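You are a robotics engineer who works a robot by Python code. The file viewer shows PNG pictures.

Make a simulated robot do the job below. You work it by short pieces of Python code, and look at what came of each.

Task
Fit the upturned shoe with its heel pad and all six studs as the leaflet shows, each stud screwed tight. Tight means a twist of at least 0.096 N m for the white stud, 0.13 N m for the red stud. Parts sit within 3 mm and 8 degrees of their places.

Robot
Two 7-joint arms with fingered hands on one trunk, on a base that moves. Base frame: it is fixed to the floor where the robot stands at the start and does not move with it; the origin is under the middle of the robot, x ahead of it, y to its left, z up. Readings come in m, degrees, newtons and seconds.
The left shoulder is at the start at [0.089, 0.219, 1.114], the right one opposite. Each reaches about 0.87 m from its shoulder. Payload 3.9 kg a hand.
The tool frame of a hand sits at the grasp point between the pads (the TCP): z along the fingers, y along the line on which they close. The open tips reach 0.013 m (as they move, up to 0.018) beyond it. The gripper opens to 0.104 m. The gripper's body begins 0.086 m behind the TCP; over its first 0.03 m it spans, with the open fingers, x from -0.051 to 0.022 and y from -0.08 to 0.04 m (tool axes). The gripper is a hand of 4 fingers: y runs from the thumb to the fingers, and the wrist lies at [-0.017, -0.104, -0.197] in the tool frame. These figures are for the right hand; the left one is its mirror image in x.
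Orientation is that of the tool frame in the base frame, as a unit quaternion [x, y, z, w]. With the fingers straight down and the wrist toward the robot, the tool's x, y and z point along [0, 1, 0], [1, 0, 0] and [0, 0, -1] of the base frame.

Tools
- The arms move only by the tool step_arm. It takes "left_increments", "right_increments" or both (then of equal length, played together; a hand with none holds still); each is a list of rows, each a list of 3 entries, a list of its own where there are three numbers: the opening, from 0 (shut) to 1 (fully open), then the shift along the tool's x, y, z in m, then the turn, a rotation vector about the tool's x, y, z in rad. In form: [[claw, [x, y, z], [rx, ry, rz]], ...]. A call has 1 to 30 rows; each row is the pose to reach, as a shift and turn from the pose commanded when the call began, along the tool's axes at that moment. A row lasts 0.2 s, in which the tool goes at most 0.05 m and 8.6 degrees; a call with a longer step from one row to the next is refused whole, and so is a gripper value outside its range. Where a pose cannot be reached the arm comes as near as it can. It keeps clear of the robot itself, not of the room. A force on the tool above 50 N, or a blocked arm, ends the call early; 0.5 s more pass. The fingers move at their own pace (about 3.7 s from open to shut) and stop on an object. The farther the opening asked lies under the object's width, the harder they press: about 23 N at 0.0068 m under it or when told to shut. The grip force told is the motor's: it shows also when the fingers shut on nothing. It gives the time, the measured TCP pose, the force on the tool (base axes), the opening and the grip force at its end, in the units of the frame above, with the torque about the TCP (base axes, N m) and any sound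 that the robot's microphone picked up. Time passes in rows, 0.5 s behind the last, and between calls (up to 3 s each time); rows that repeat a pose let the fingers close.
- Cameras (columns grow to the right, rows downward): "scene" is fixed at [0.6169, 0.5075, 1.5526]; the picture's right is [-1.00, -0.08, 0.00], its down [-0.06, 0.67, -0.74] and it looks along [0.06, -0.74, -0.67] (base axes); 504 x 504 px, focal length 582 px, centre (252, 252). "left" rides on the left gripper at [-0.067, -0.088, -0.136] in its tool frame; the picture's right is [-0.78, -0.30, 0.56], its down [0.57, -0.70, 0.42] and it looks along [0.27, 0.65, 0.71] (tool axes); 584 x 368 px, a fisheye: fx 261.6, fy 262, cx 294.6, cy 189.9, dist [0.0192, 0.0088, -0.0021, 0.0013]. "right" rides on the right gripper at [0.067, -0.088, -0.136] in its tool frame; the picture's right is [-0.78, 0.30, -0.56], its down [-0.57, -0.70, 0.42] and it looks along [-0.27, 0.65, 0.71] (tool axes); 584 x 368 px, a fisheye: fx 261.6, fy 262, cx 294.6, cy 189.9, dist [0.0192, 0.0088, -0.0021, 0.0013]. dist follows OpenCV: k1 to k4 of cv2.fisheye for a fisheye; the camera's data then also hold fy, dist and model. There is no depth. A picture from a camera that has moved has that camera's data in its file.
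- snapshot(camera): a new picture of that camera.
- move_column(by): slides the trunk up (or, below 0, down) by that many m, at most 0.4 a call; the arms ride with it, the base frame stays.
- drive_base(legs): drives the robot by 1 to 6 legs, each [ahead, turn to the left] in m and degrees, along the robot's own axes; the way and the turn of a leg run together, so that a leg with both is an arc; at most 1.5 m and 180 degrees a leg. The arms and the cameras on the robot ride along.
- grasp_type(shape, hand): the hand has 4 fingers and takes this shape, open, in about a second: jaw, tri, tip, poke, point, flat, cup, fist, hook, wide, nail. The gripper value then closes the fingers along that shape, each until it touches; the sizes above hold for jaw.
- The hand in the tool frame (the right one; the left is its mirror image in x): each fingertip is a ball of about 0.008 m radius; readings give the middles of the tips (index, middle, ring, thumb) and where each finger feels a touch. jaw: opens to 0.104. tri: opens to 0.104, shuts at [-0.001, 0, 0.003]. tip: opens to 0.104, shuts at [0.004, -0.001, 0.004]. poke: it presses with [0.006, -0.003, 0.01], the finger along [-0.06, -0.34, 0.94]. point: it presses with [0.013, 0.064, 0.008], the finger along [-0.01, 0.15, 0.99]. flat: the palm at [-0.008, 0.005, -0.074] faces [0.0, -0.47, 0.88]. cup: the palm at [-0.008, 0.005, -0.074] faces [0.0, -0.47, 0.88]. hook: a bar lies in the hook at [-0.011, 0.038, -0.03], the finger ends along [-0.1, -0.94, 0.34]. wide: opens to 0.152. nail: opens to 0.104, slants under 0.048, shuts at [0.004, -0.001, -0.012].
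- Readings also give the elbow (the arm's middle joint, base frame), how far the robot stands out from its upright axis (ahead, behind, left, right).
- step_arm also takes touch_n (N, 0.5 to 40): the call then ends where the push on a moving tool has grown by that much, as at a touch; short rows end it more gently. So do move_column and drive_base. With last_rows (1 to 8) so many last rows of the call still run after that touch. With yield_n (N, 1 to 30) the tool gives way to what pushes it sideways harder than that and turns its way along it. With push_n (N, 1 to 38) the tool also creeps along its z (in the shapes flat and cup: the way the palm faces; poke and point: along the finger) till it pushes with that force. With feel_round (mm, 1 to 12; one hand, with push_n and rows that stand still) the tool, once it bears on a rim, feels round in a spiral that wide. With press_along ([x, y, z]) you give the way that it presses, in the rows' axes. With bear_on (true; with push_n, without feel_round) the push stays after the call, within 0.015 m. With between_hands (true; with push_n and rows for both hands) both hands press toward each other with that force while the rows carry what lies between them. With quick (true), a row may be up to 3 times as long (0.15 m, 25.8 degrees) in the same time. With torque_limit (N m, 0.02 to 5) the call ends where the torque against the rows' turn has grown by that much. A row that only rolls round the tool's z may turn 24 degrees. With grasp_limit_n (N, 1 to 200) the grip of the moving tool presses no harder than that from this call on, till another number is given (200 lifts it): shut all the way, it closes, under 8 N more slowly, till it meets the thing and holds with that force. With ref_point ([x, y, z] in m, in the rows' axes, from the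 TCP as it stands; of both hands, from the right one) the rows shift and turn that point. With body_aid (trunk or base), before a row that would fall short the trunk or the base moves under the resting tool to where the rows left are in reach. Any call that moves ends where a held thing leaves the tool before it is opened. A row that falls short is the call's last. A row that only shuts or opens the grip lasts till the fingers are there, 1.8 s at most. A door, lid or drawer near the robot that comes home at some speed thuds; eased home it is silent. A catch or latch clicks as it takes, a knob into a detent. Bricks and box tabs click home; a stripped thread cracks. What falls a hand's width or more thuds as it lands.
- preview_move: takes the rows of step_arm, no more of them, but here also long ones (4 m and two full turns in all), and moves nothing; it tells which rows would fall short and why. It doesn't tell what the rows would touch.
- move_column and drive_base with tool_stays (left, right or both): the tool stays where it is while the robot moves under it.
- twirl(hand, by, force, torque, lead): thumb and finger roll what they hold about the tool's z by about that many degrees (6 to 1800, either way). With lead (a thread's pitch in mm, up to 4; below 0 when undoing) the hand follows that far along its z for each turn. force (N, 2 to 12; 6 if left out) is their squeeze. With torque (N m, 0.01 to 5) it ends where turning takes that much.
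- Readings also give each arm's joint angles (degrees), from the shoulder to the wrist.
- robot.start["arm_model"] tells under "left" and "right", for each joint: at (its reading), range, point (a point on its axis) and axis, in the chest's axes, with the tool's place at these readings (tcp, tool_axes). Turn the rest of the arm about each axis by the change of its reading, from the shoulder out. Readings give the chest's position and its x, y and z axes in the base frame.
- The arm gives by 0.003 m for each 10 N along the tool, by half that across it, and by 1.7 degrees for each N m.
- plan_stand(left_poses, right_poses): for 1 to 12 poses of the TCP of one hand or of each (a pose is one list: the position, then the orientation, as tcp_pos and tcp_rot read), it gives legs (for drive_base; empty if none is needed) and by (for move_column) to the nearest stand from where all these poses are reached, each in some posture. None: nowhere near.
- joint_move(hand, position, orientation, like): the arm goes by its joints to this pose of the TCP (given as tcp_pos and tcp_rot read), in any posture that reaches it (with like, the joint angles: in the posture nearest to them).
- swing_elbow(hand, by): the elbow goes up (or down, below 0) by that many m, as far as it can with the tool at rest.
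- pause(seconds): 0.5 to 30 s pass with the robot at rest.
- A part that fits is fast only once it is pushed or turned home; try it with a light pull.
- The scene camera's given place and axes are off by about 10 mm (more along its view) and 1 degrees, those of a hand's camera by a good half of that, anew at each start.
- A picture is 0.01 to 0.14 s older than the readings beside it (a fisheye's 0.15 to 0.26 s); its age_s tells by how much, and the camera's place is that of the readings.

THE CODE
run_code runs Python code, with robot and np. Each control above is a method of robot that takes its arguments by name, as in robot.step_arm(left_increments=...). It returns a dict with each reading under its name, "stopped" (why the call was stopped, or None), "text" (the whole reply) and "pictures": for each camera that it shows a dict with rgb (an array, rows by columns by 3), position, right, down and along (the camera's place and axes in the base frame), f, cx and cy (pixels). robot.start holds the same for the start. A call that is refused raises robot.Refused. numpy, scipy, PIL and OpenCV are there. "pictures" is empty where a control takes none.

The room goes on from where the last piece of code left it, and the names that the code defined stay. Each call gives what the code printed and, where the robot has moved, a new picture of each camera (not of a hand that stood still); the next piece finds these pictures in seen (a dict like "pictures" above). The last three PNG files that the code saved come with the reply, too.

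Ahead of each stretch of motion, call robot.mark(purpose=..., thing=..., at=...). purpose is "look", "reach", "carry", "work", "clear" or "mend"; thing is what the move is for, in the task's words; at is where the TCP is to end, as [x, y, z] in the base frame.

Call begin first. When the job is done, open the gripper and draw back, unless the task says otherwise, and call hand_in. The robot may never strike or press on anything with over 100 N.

Request:
begin()

```text
The code runs in /workdir/runs/start0.
t: 0.0
left_tcp_pos: [0.5849, 0.1596, 1.1336]
left_tcp_rot: [0.707, 0.707, 0.0, 0.0]
left_wrist_force: [-1.3, -0.9, -0.4]
left_torque: [-0.03, 0.05, 0.02]
left_finger_gap: 0.1038
left_gripper_force: 0.0
left_shape: jaw
left_fingertips: [[-0.0116, 0.0592, 0.0034], [0.0118, 0.0601, 0.0044], [0.0354, 0.06, -0.0005], [0.0, -0.0596, 0.0002]]
left_joint angles: [71.0, 58.0, -31.7, 112.0, 65.4, -104.0, 55.9]
left_elbow: [0.3172, 0.4021, 1.1213]
right_tcp_pos: [0.4504, -0.2582, 1.2153]
right_tcp_rot: [0.707, 0.708, 0.0, 0.0]
right_wrist_force: [0.1, 0.5, 0.1]
right_torque: [0.02, 0.03, -0.04]
right_finger_gap: 0.1037
right_gripper_force: 0.1
right_shape: jaw
right_fingertips: [[0.0114, 0.0598, 0.003], [-0.011, 0.0594, 0.0041], [-0.0345, 0.0591, -0.0007], [-0.0001, -0.0597, 0.0007]]
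right_joint angles: [68.8, 88.0, -14.5, 103.3, -89.4, 105.5, -146.8]
right_elbow: [0.1946, -0.4831, 1.1852]
trunk travel left (down, up): [-0.553, 0.387]
robot x, y, heading: [-0.0009, 0.0016, -0.1]
stands out: [0.662, 0.235, 0.48, 0.552]
chest position: [-0.0005, -0.0006, 1.0996]
chest axes: [[1.0, 0.0, -0.0002], [0.0, 1.0, 0.0], [0.0002, 0.0, 1.0]]
at 0 s; pictures: scene, right, left
```

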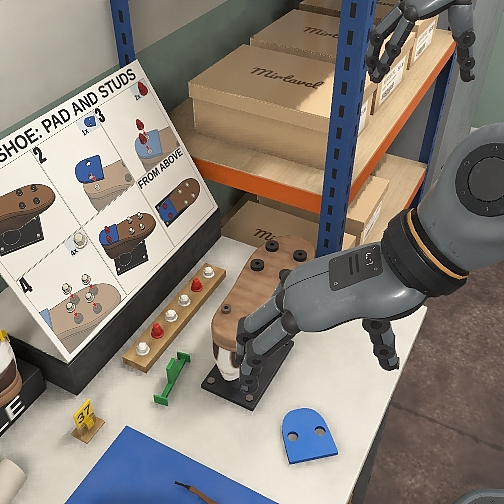

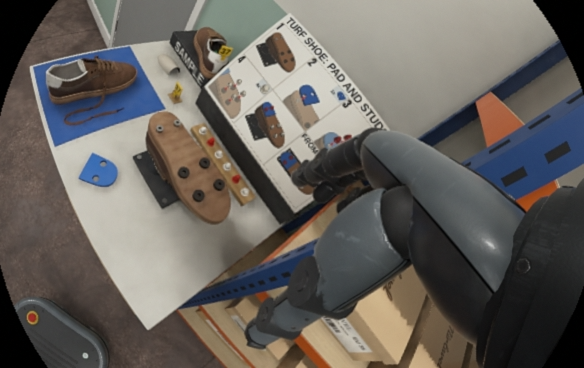

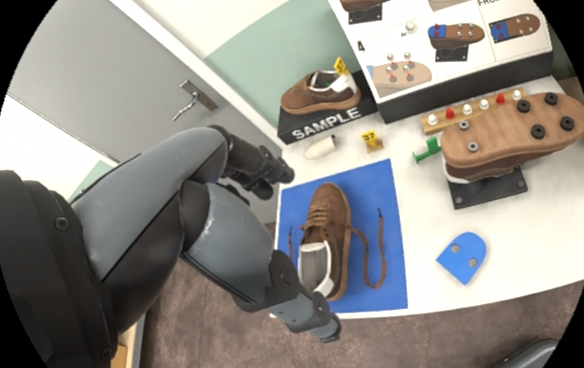

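```python
from PIL import Image
import cv2
S=robot.start
print(S.keys())
for k,p in S['pictures'].items():
    print(k,{a:(b if a!='rgb' else b.shape) for a,b in p.items()})
print(S['arm_model'])
def crop(p,box,name,sc=4):
    im=Image.fromarray(p['rgb']).crop(box)
    im=im.resize((im.width*sc,im.height*sc),Image.LANCZOS); im.save(name)
P0=S['pictures']
crop(P0['scene'],(0,50,240,370),'a.png',4)
crop(P0['scene'],(110,220,360,480),'b.png',4)
crop(P0['left'],(340,0,584,300),'c.png',4)
```

```text
dict_keys(['stopped', 'text', 't', 'left_tcp_pos', 'left_tcp_rot', 'left_wrist_force', 'left_torque', 'left_finger_gap', 'left_gripper_force', 'left_shape', 'left_fingertips', 'left_joint angles', 'left_elbow', 'right_tcp_pos', 'right_tcp_rot', 'right_wrist_force', 'right_torque', 'right_finger_gap', 'right_gripper_force', 'right_shape', 'right_fingertips', 'right_joint angles', 'right_elbow', 'trunk travel left (down, up)', 'robot x, y, heading', 'stands out', 'chest position', 'chest axes', 'pictures', 'arm_model'])
scene {'position': array([0.6169, 0.5075, 1.5526]), 'right': array([-0.9965, -0.0839,  0.    ]), 'down': array([-0.0565,  0.6706, -0.7397]), 'along': array([ 0.0621, -0.7371, -0.6729]), 'f': 582.0, 'cx': 252.0, 'cy': 252.0, 'age_s': 0.05, 'rgb': (504, 504, 3)}
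right {'position': array([ 0.3626, -0.1912,  1.3518]), 'right': array([ 0.2965, -0.7763,  0.5563]), 'down': array([-0.7024, -0.572 , -0.4238]), 'along': array([ 0.6472, -0.265 , -0.7149]), 'f': 261.6, 'cx': 294.6, 'cy': 189.9, 'fy': 262.0, 'dist': array([ 0.0192,  0.0088, -0.0021,  0.0013]), 'model': 'fisheye', 'age_s': 0.226, 'rgb': (368, 584, 3)}
left {'position': array([0.4979, 0.0931, 1.2702]), 'right': array([-0.2951, -0.7759, -0.5575]), 'down': array([-0.7011,  0.5723, -0.4253]), 'along': array([ 0.649 ,  0.2654, -0.713 ]), 'f': 261.6, 'cx': 294.6, 'cy': 189.9, 'fy': 262.0, 'dist': array([ 0.0192,  0.0088, -0.0021,  0.0013]), 'model': 'fisheye', 'age_s': 0.201, 'rgb': (368, 584, 3)}
{'left': {'at': [71.02, 57.95, -31.74, 111.96, 65.41, -103.95, 55.89], 'range': [[-66.0, 170.0], [-23.0, 147.0], [-147.0, 147.0], [2.0, 144.0], [-164.0, 164.0], [-115.0, 115.0], [-172.0, 172.0]], 'point': [[0.0698, 0.1536, 0.0001], [0.0892, 0.219, 0.0133], [0.1514, 0.2794, 0.0097], [0.3143, 0.403, 0.0173], [0.3724, 0.3281, 0.0789], [0.4802, 0.1765, 0.2302], [0.5133, 0.1765, 0.1863]], 'axis': [[0.0001, -0.9554, -0.2955], [0.3251, -0.2794, 0.9035], [-0.7162, -0.6966, 0.0423], [0.3542, -0.415, -0.8381], [-0.2899, 0.8033, -0.5203], [-0.6611, -0.5612, -0.4981], [-0.6017, 0.0, 0.7987]], 'slides': [False, False, False, False, False, False, False], 'tcp': [0.5847, 0.1597, 0.0336], 'tool_axes': [[-0.0003, 1.0, -0.0003], [1.0, 0.0003, -0.0001], [-0.0001, -0.0003, -1.0]]}, 'right': {'at': [68.85, 88.03, -14.45, 103.32, -89.4, 105.49, -146.8], 'range': [[-66.0, 170.0], [-23.0, 147.0], [-147.0, 147.0], [2.0, 144.0], [-164.0, 164.0], [-115.0, 115.0], [-172.0, 172.0]], 'point': [[0.0698, -0.1535, 0.0001], [0.089, -0.2191, 0.0126], [0.1155, -0.3004, 0.0271], [0.1944, -0.4807, 0.0832], [0.2599, -0.4481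, 0.1695], [0.345, -0.2744, 0.3111], [0.3781, -0.2744, 0.2672]], 'axis': [[-0.0001, -0.9553, 0.2956], [-0.3607, -0.2756, -0.891], [0.306, -0.9374, 0.1661], [-0.7632, -0.1372, 0.6315], [0.4834, 0.5274, 0.6987], [-0.4369, 0.837, -0.3295], [0.602, -0.0002, -0.7985]], 'slides': [False, False, False, False, False, False, False], 'tcp': [0.4495, -0.2576, 0.1146], 'tool_axes': [[0.0004, 1.0, 0.0001], [1.0, -0.0004, 0.0002], [0.0002, 0.0001, -1.0]]}}
at 0 s; pictures: a.png, b.png, c.png
```

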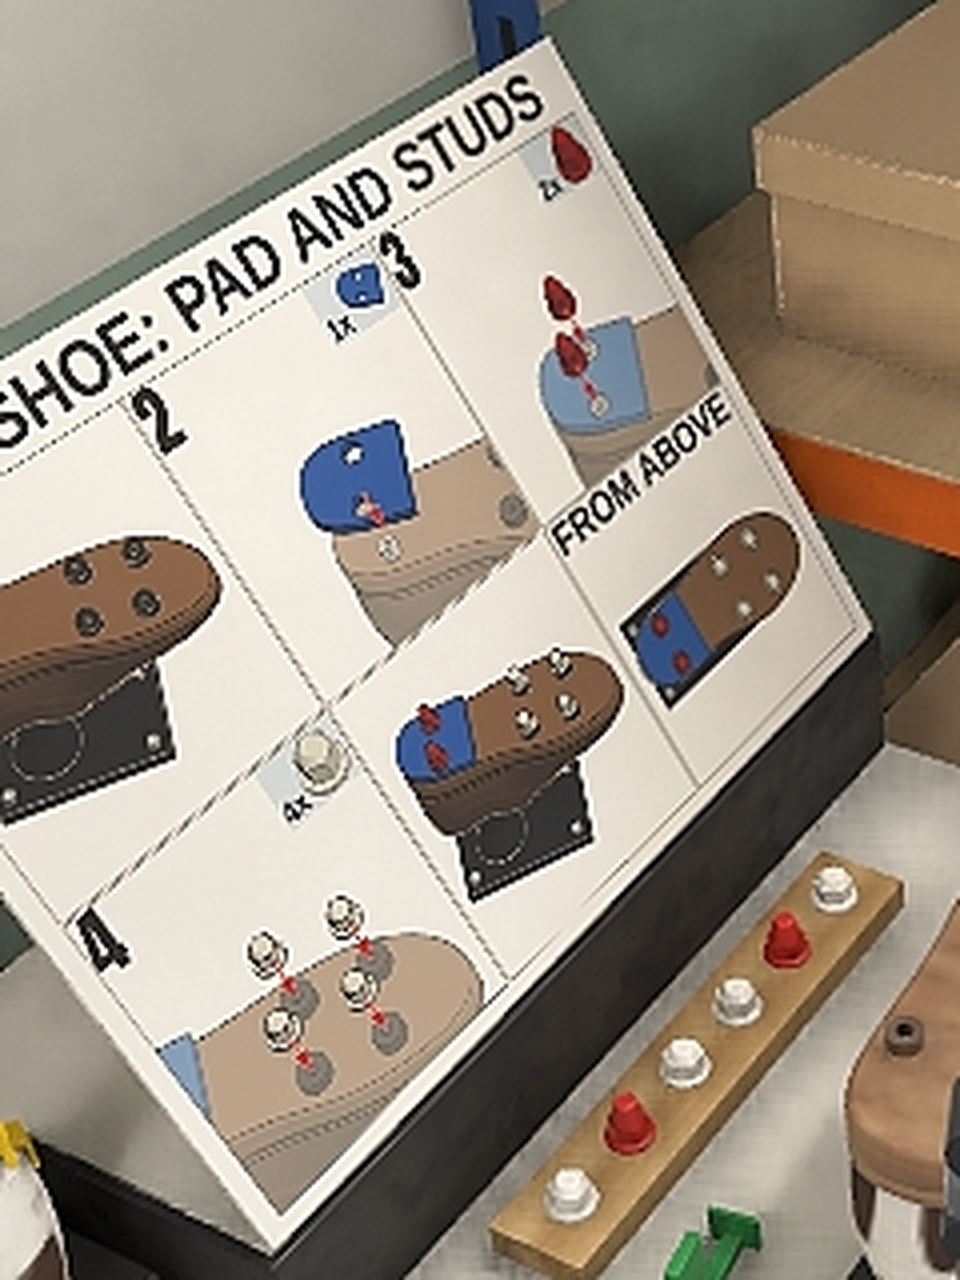

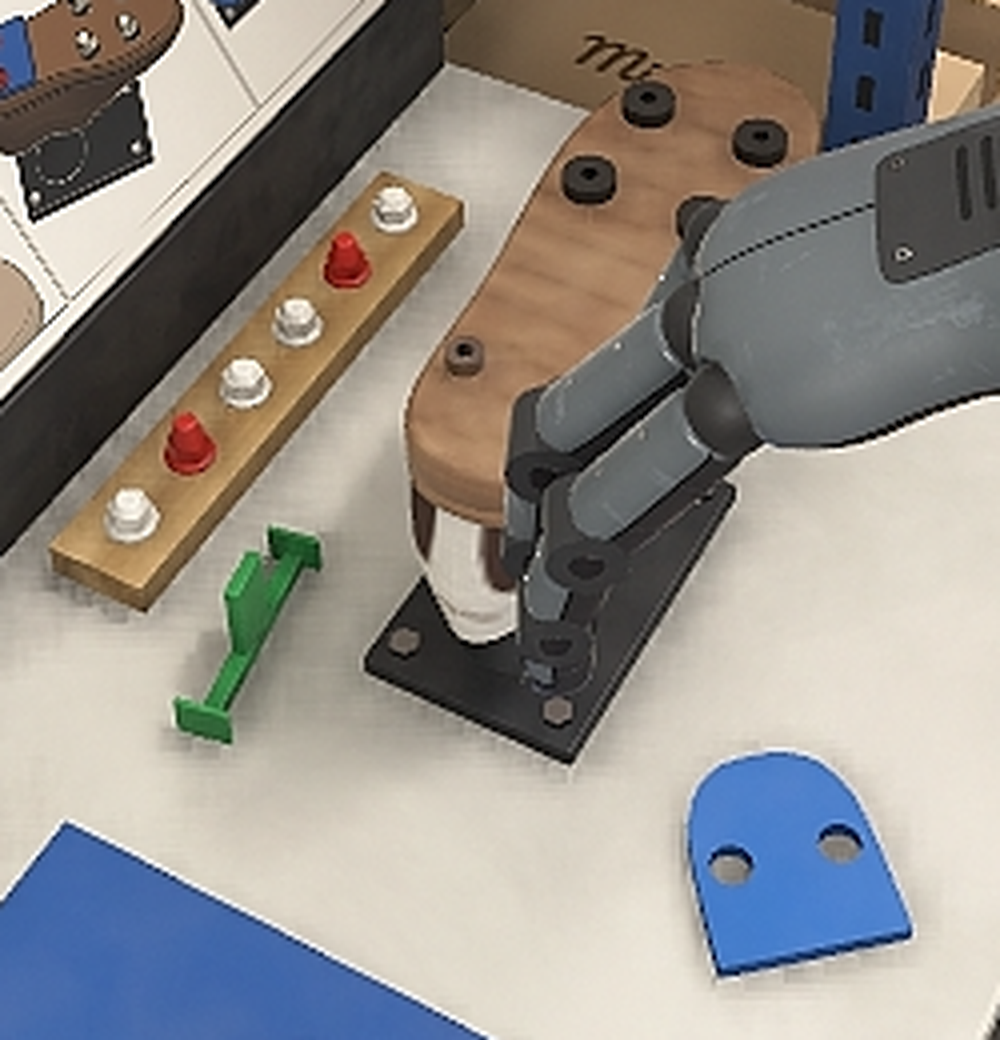

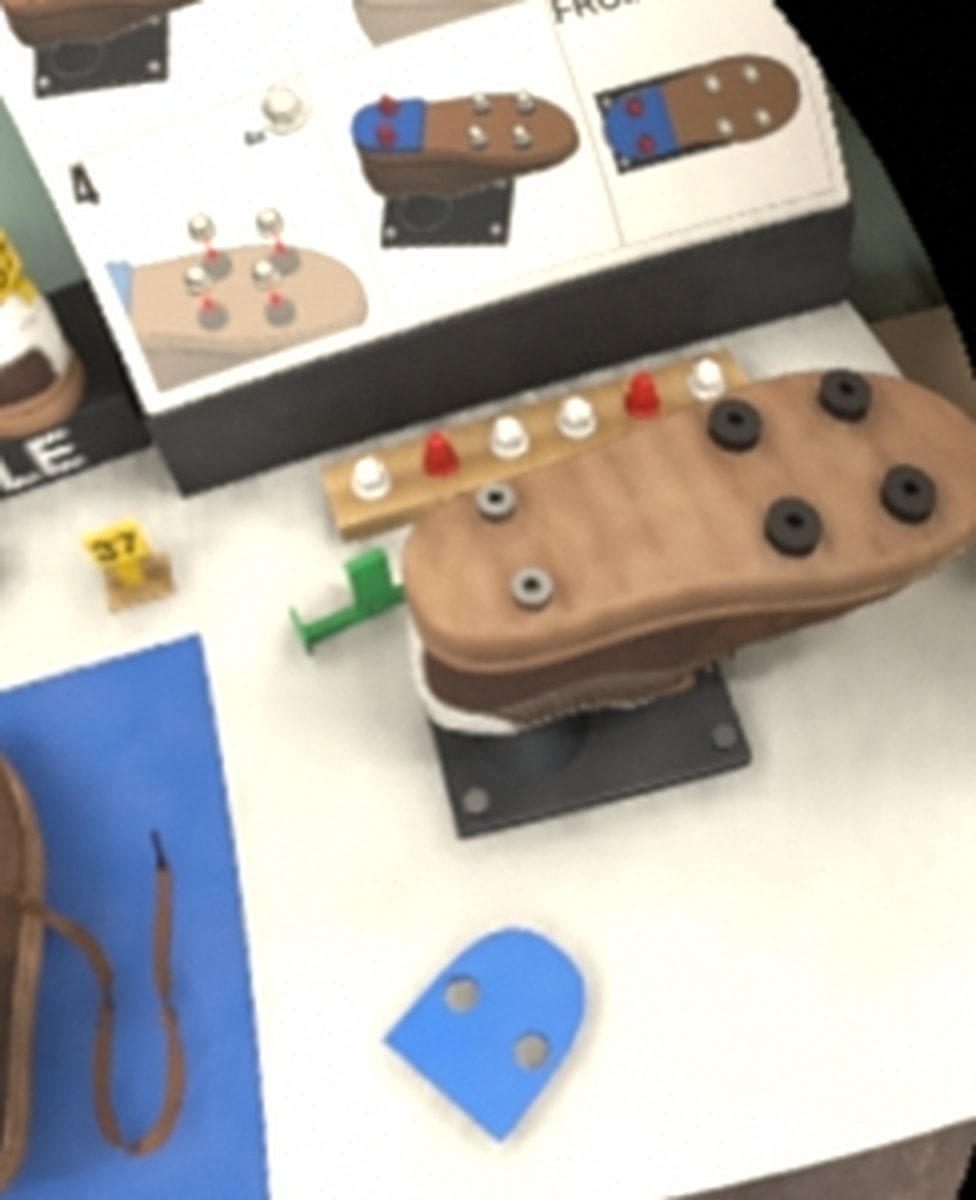

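```python
def snap(c,n=1):
    ps=[robot.snapshot(camera=c) for _ in range(n)]
    ps=[p['pictures'][c] for p in ps]
    p=dict(ps[-1]); p['rgb']=np.mean([q['rgb'].astype(float) for q in ps],0).round().astype(np.uint8)
    p['all']=ps
    return p
r=robot.snapshot(camera='right'); print(r['text'])
A={c:snap(c,4) for c in ['scene','left','right']}
for c in A: print(c,[np.abs(q['rgb'].astype(float)-A[c]['rgb']).mean() for q in A[c]['all']],[q['position'] for q in A[c]['all']])
crop(A['right'],(60,80,280,250),'a.png',5)
crop(A['right'],(190,0,400,220),'b.png',5)
crop(A['scene'],(115,310,215,420),'c.png',9)
```

```text
taken
scene [np.float64(0.47660514823213235), np.float64(0.4773019547325103), np.float64(0.477666761148904), np.float64(0.47796989166036785)] [array([0.6169, 0.5075, 1.5526]), array([0.6169, 0.5075, 1.5526]), array([0.6169, 0.5075, 1.5526]), array([0.6169, 0.5075, 1.5526])]
left [np.float64(5.240821049235656), np.float64(0.6774741909866985), np.float64(7.483149692277149), np.float64(2.0875970940043675)] [array([0.4979, 0.0931, 1.2702]), array([0.4979, 0.0931, 1.2702]), array([0.4979, 0.0931, 1.2702]), array([0.4979, 0.0931, 1.2702])]
right [np.float64(2.4160090331546558), np.float64(5.38038980295811), np.float64(5.264208916517768), np.float64(2.5303597131228908)] [array([ 0.3626, -0.1912,  1.3518]), array([ 0.3626, -0.1912,  1.3518]), array([ 0.3626, -0.1912,  1.3518]), array([ 0.3626, -0.1912,  1.3518])]
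at 0 s; pictures: a.png, b.png, c.png
```

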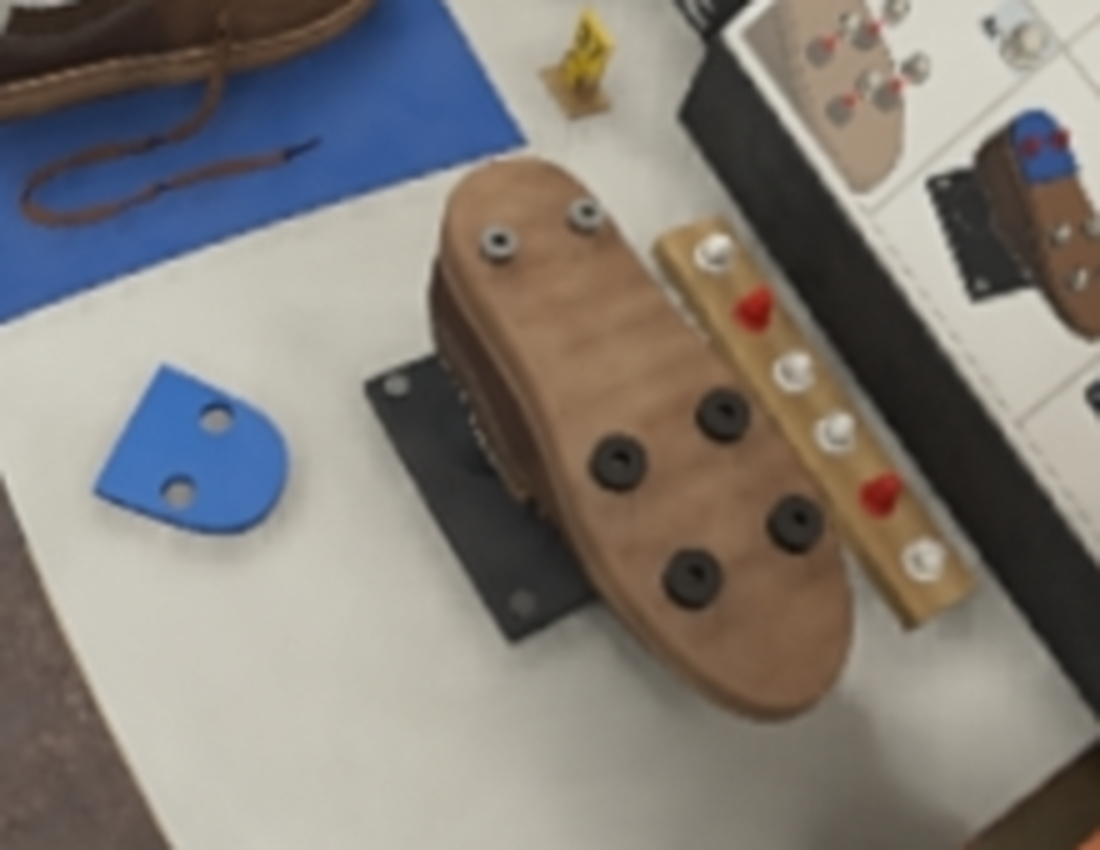

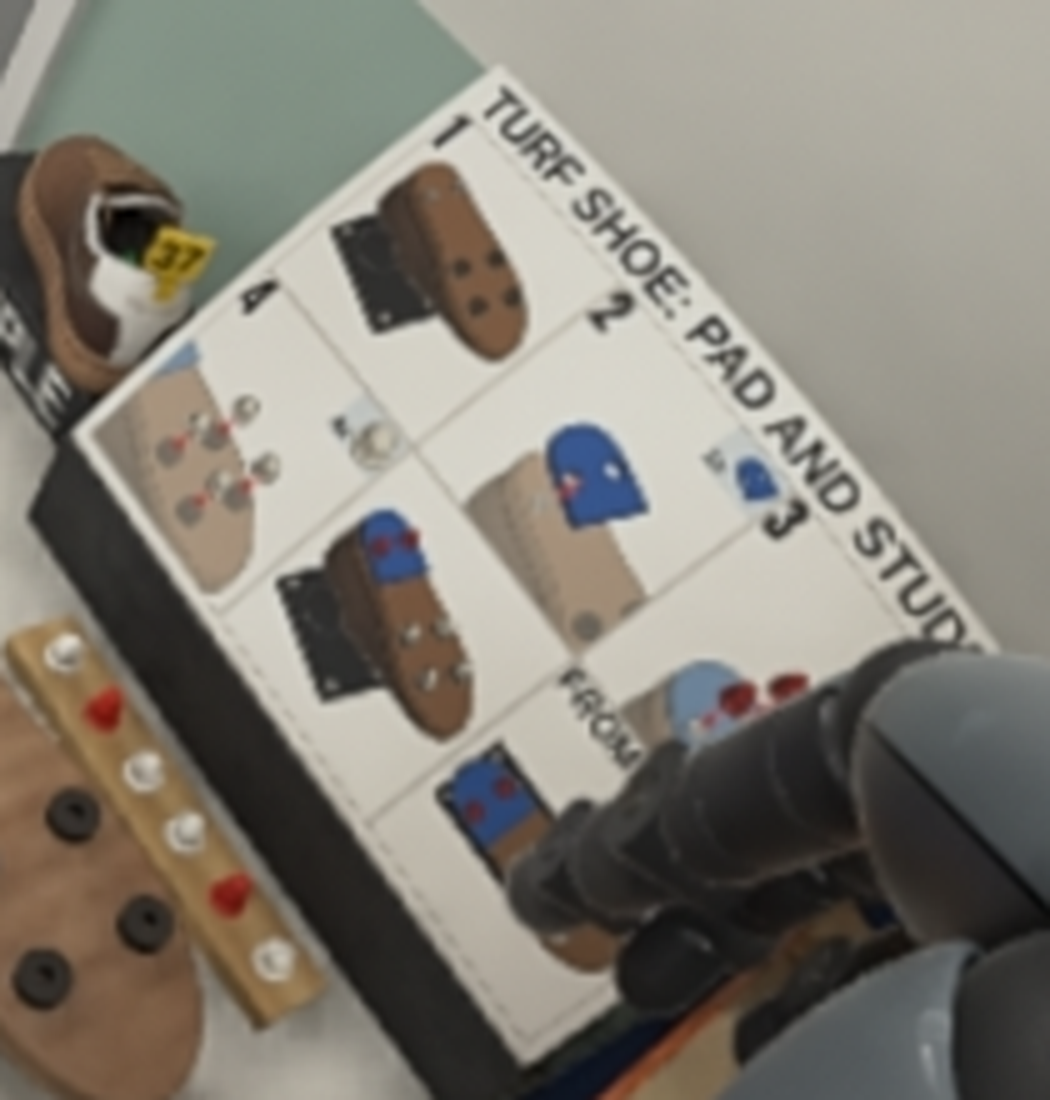

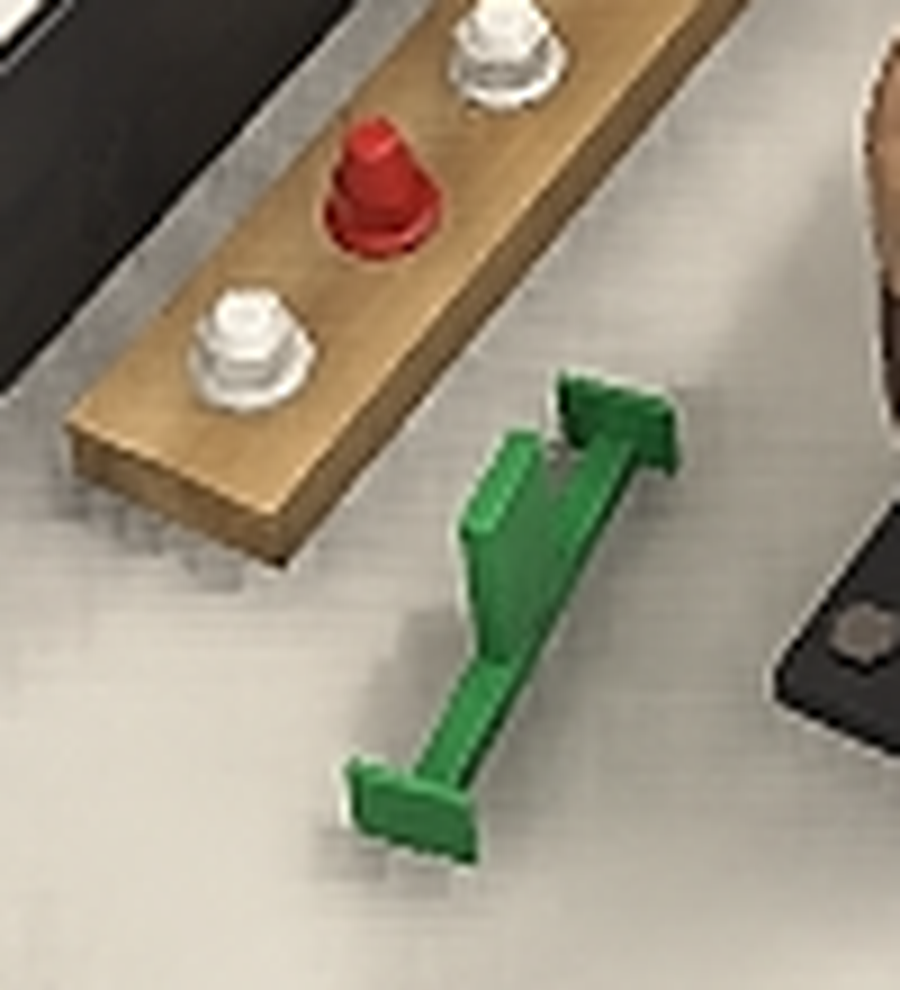

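```python
from scipy.spatial.transform import Rotation as Rot
from scipy.optimize import least_squares
from PIL import ImageDraw
def camR(p):
    M=np.array([p['right'],p['down'],p['along']]).T
    U,_,Vt=np.linalg.svd(M); return U@Vt
def proj_c(p,Xc):
    Xc=np.atleast_2d(Xc)
    if p.get('model')=='fisheye':
        r=np.hypot(Xc[:,0],Xc[:,1]); th=np.arctan2(r,Xc[:,2]); k=p['dist']
        td=th*(1+k[0]*th**2+k[1]*th**4+k[2]*th**6+k[3]*th**8)
        s=td/np.maximum(r,1e-12)
        return np.c_[p['cx']+p['f']*s*Xc[:,0],p['cy']+p['fy']*s*Xc[:,1]]
    return np.c_[p['cx']+p['f']*Xc[:,0]/Xc[:,2],p['cy']+p['f']*Xc[:,1]/Xc[:,2]]
def ray_c(p,uv):
    if p.get('model')=='fisheye':
        x=(uv[0]-p['cx'])/p['f']; y=(uv[1]-p['cy'])/p['fy']; td=np.hypot(x,y); th=td; k=p['dist']
        for _ in range(20): th=td/(1+k[0]*th**2+k[1]*th**4+k[2]*th**6+k[3]*th**8)
        return np.array([x/td*np.sin(th),y/td*np.sin(th),np.cos(th)])
    d=np.array([(uv[0]-p['cx'])/p['f'],(uv[1]-p['cy'])/p['f'],1]); return d/np.linalg.norm(d)
CAL={c:np.zeros(6) for c in ['scene','left','right']}
def campose(p,c,cal=None):
    cal=(cal or CAL)[c]; R=camR(p)
    return p['position']+R@cal[:3], R@Rot.from_rotvec(cal[3:]).as_matrix()
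def proj(p,c,X,cal=None):
    o,R=campose(p,c,cal); return proj_c(p,(np.atleast_2d(X)-o)@R)
def ray(p,c,uv,cal=None):
    o,R=campose(p,c,cal); return o,R@ray_c(p,uv)
def onz(p,c,uv,z):
    o,d=ray(p,c,uv); return o+d*(z-o[2])/d[2]
def tri(obs):
    M=np.zeros((3,3));b=np.zeros(3)
    for p,c,uv in obs:
        o,d=ray(p,c,uv); Q=np.eye(3)-np.outer(d,d); M+=Q;b+=Q@o
    return np.linalg.solve(M,b)
def zoom(p,box,name,sc=8,pts=None,step=10,gain=1.0,lines=None,gamma=1.0):
    a=(np.clip(p['rgb'].astype(float)*gain/255,0,1)**gamma*255).astype(np.uint8)
    im=Image.fromarray(a).crop(box); im=im.resize((im.width*sc,im.height*sc),Image.BICUBIC)
    d=ImageDraw.Draw(im)
    f=lambda u,v:((u-box[0]+.5)*sc,(v-box[1]+.5)*sc)
    for u in range(-(-box[0]//step)*step,box[2],step):
        X=f(u,0)[0]; d.line([X,0,X,8],fill=(255,0,255)); d.text((X+2,8),str(u),fill=(255,0,255))
    for v in range(-(-box[1]//step)*step,box[3],step):
        Y=f(0,v)[1]; d.line([0,Y,8,Y],fill=(255,0,255)); d.text((10,Y-4),str(v),fill=(255,0,255))
    if pts is not None:
        for u,v in pts:
            X,Y=f(u,v); d.line([X-5,Y,X+5,Y],fill=(0,255,0)); d.line([X,Y-5,X,Y+5],fill=(0,255,0))
    if lines is not None:
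        for L in lines: d.line([f(u,v) for u,v in L],fill=(0,255,0))
    if name: im.save(name)
    return im
def cv(x0,y0,sc,D): return {k:(x0+X/sc-.5,y0+Y/sc-.5) for k,(X,Y) in D.items()}
o_s=cv(110,220,4,dict(H1=(464,351),F1=(590,174),F2=(649,98),F4=(761,137),ph1=(731,864),ph2=(840,843),pc1=(718,972),pc2=(913,930),b1=(557,709),
   W1=(130,502),R1=(187,421),W2=(243,368),W3=(296,308),R2=(345,240),W4=(393,195),mat=(67,822)))
o_l=cv(340,0,4,dict(H1=(496,498),H2=(533,585),F1=(735,419),F2=(846,389),F3=(794,520),F4=(911,487),ph1=(462,992),ph2=(532,1050),pc1=(386,1041),pc2=(501,1141),b1=(476,799),b2=(724,736),
   W1=(370,467),R1=(439,438),W2=(508,425),W3=(576,404),R2=(644,378),W4=(708,367),mat=(199,634)))
o_r=cv(60,80,5,dict(H1=(588,211),H2=(499,241),F1=(727,411),F2=(801,520),F3=(622,458),F4=(697,574),ph1=(217,417),ph2=(179,491),pc1=(165,364),pc2=(96,490),b1=(397,384),b2=(524,602),
   W1=(721,247),R1=(765,297),W2=(801,365),W3=(843,427),R2=(893,484),W4=(931,555),mat=(527,146)))
zoom(A['scene'],(110,220,360,480),'a.png',4,o_s.values())
zoom(A['left'],(384,70,584,300),'b.png',5,o_l.values())
zoom(A['right'],(60,80,280,250),'c.png',5,o_r.values())
OBS=[(A['scene'],'scene',o_s),(A['left'],'left',o_l),(A['right'],'right',o_r)]
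for k in o_l:
    ob=[(p,c,o[k]) for p,c,o in OBS if k in o]
    X=tri(ob); print(k,X.round(4),[(proj(p,c,X)[0]-uv).round(1) for p,c,uv in ob])
```

```text
H1 [ 0.7026 -0.06    0.9341] [array([ 0.3, -5.3]), array([-3.1,  6.3]), array([1.8, 0.3])]
H2 [ 0.6564 -0.0461  0.9499] [array([1.4, 3.2]), array([ 1.9, -1.7])]
F1 [ 0.6641 -0.1565  0.9343] [array([ 0.6, -5. ]), array([-2.8,  6.2]), array([ 1.6, -0.2])]
F2 [ 0.6435 -0.204   0.9335] [array([ 0.7, -4.8]), array([-2.7,  5.9]), array([ 1.5, -0.3])]
F3 [ 0.6133 -0.1369  0.9483] [array([1.3, 3.2]), array([ 1.9, -1.7])]
F4 [ 0.598  -0.1838  0.9344] [array([ 0.6, -5. ]), array([-3.1,  6.5]), array([ 1.7, -0.3])]
ph1 [0.5978 0.0479 0.7816] [array([-1.1, -4.6]), array([-3.3,  5.8]), array([2.3, 0.6])]
ph2 [0.5579 0.0361 0.7816] [array([-1.1, -4.5]), array([-3.4,  5.7]), array([2.3, 0.7])]
pc1 [0.6013 0.0885 0.778 ] [array([-1.4, -4.9]), array([-3.7,  4.9]), array([1.8, 1.2])]
pc2 [0.5326 0.0679 0.7794] [array([-1.9, -4.5]), array([-3.4,  5.4]), array([1.9, 1. ])]
b1 [ 0.6663 -0.0089  0.789 ] [array([-0.5, -4.9]), array([-2.9,  5.9]), array([2.3, 0.3])]
b2 [ 0.6089 -0.1237  0.8091] [array([1.1, 3. ]), array([ 1.9, -1.6])]
W1 [ 0.8479 -0.0862  0.8017] [array([ 0.4, -5.3]), array([-2.1,  5.8]), array([ 2.1, -0.2])]
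R1 [ 0.8307 -0.1243  0.8094] [array([ 0.7, -5. ]), array([-2.3,  5.5]), array([ 2. , -0.2])]
W2 [ 0.8145 -0.1621  0.8019] [array([ 0.8, -4.7]), array([-2.1,  5.6]), array([ 2.2, -0.4])]
W3 [ 0.7976 -0.1998  0.8019] [array([ 0.8, -4.8]), array([-2.1,  5.8]), array([ 2.2, -0.6])]
R2 [ 0.7808 -0.238   0.808 ] [array([ 1. , -4.7]), array([-2.3,  5.4]), array([ 1.9, -0.4])]
W4 [ 0.7638 -0.2754  0.8016] [array([ 1.2, -4.4]), array([-2.1,  5.6]), array([ 2.2, -0.8])]
mat [0.847  0.0459 0.7731] [array([-0.4, -4.8]), array([-1.8,  5.3]), array([ 2.1, -0.1])]
at 0 s; pictures: a.png, b.png, c.png
```

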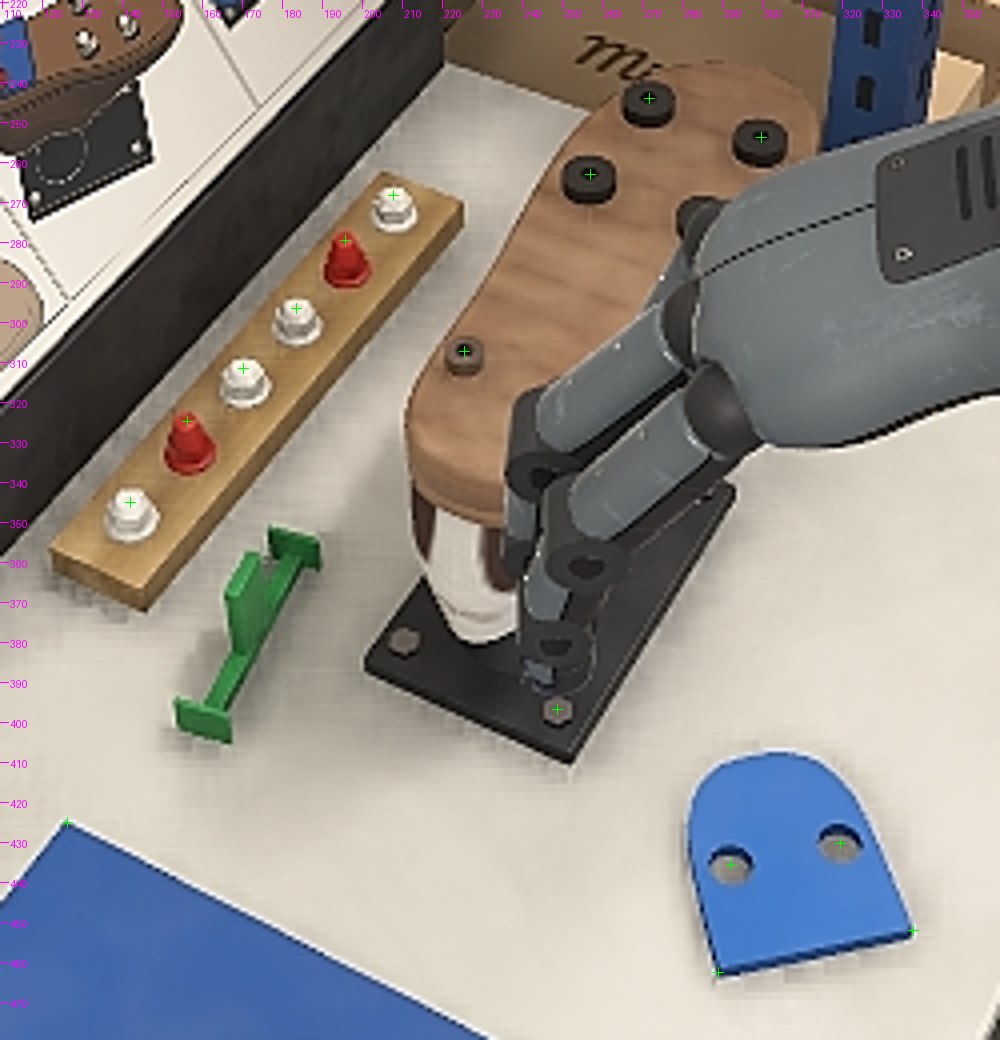

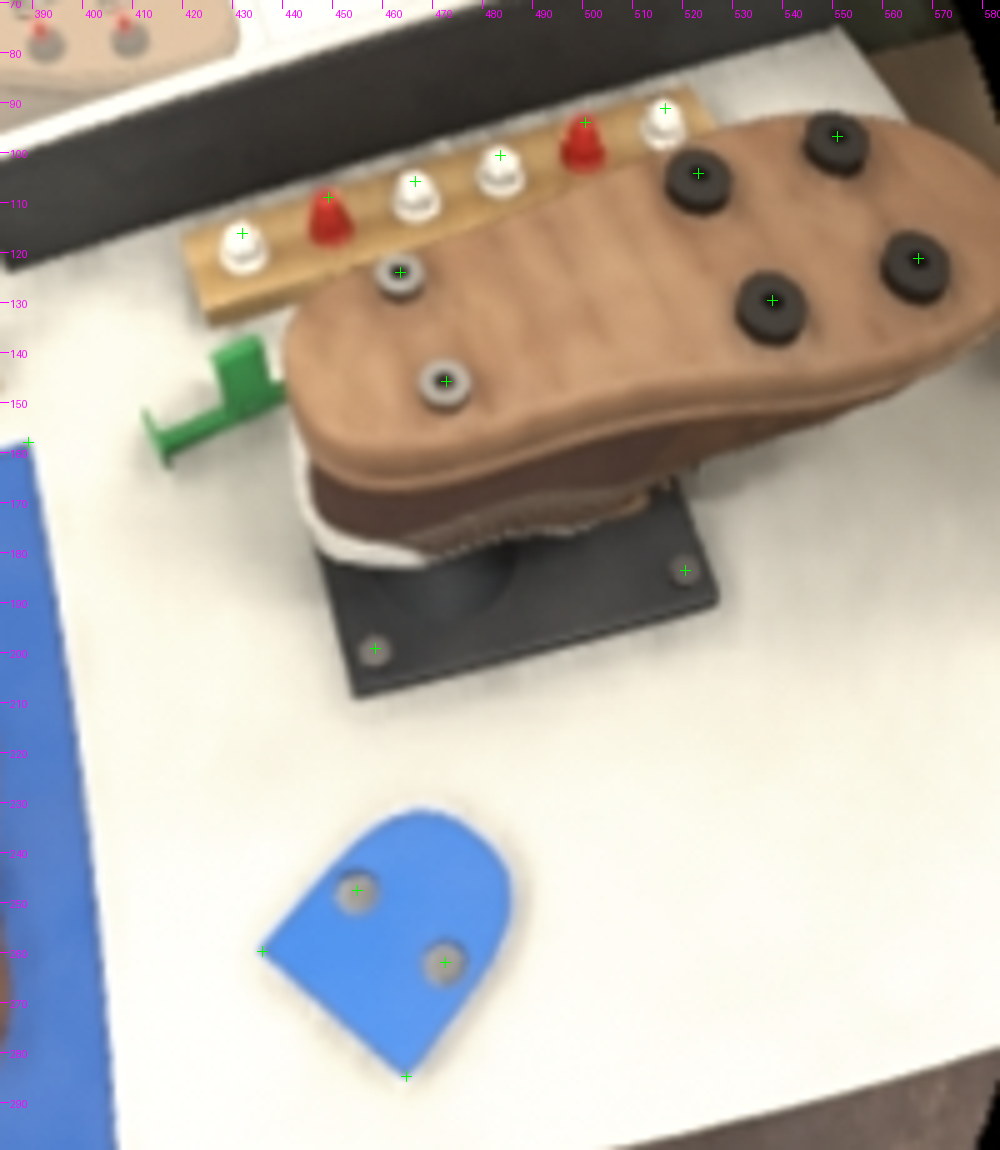

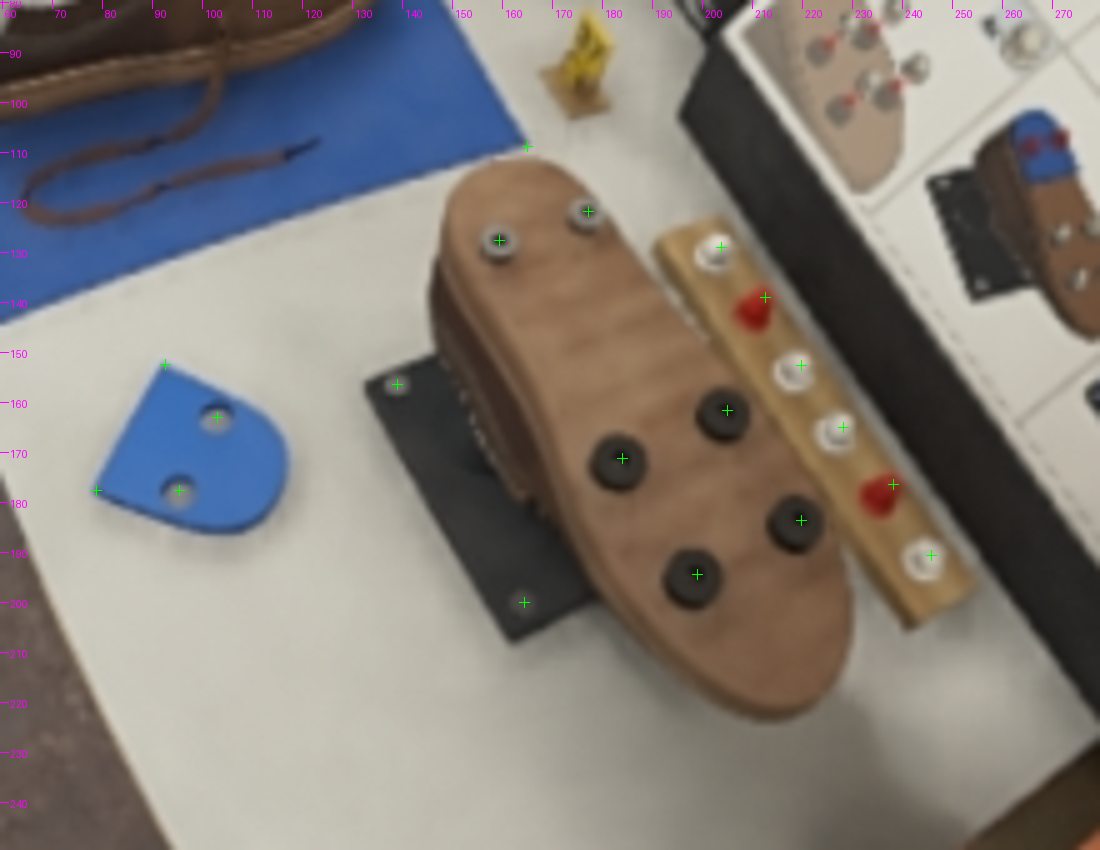

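```python
def tool(r,h): return np.array(r[h+'_tcp_pos']),Rot.from_quat(r[h+'_tcp_rot']).as_matrix()
def tips(r,h):
    t,R=tool(r,h); return t+np.array(r[h+'_fingertips'])@R.T
def ball(p,c,X,rad=0.008):
    o,R=campose(p,c); d=X-o; d/=np.linalg.norm(d); a=np.cross(d,[0.3,0.2,1]);a/=np.linalg.norm(a);b=np.cross(d,a)
    th=np.linspace(0,2*np.pi,30)
    return proj(p,c,X+rad*(np.outer(np.cos(th),a)+np.outer(np.sin(th),b)))
def circ(p,c,X,rad):
    th=np.linspace(0,2*np.pi,40)
    return proj(p,c,np.array(X)+rad*np.c_[np.cos(th),np.sin(th),0*th])
zoom(A['left'],(200,120,370,360),'a.png',5,lines=[ball(A['left'],'left',X) for X in tips(S,'left')],gamma=.7)
zoom(A['right'],(220,130,390,368),'b.png',5,lines=[ball(A['right'],'right',X) for X in tips(S,'right')],gamma=.7)
i1=zoom(A['scene'],(220,310,420,410),None,5,lines=[ball(A['scene'],'scene',X) for X in tips(S,'left')],gamma=.7)
i2=zoom(A['scene'],(304,0,504,100),None,5,lines=[ball(A['scene'],'scene',X) for X in tips(S,'right')],gamma=.7)
def vst(ims,name):
    W=max(i.width for i in ims);H=sum(i.height for i in ims); o=Image.new('RGB',(W,H));y=0
    for i in ims:o.paste(i,(0,y));y+=i.height
    o.save(name)
def hst(ims,name=None):
    W=sum(i.width for i in ims);H=max(i.height for i in ims); o=Image.new('RGB',(W,H));x=0
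    for i in ims:o.paste(i,(x,0));x+=i.width
    if name:o.save(name)
    return o
vst([i1,i2],'c.png')
for h in ['left','right']:
    t,R=tool(S,h); print(R.T@(A[h]['position']-t),R.T@camR(A[h]))
```

```text
[-0.0665 -0.087  -0.1366] [[-0.77592784  0.57228096  0.26538745]
 [-0.29514747 -0.70116195  0.64904537]
 [ 0.55751588  0.42528394  0.71295835]]
[ 0.06712403 -0.08770521 -0.1365    ] [[-0.77671408 -0.57095862 -0.26593513]
 [ 0.29543407 -0.70314362  0.64676716]
 [-0.55626788  0.42378685  0.71482218]]
at 0 s; pictures: a.png, b.png, c.png
```

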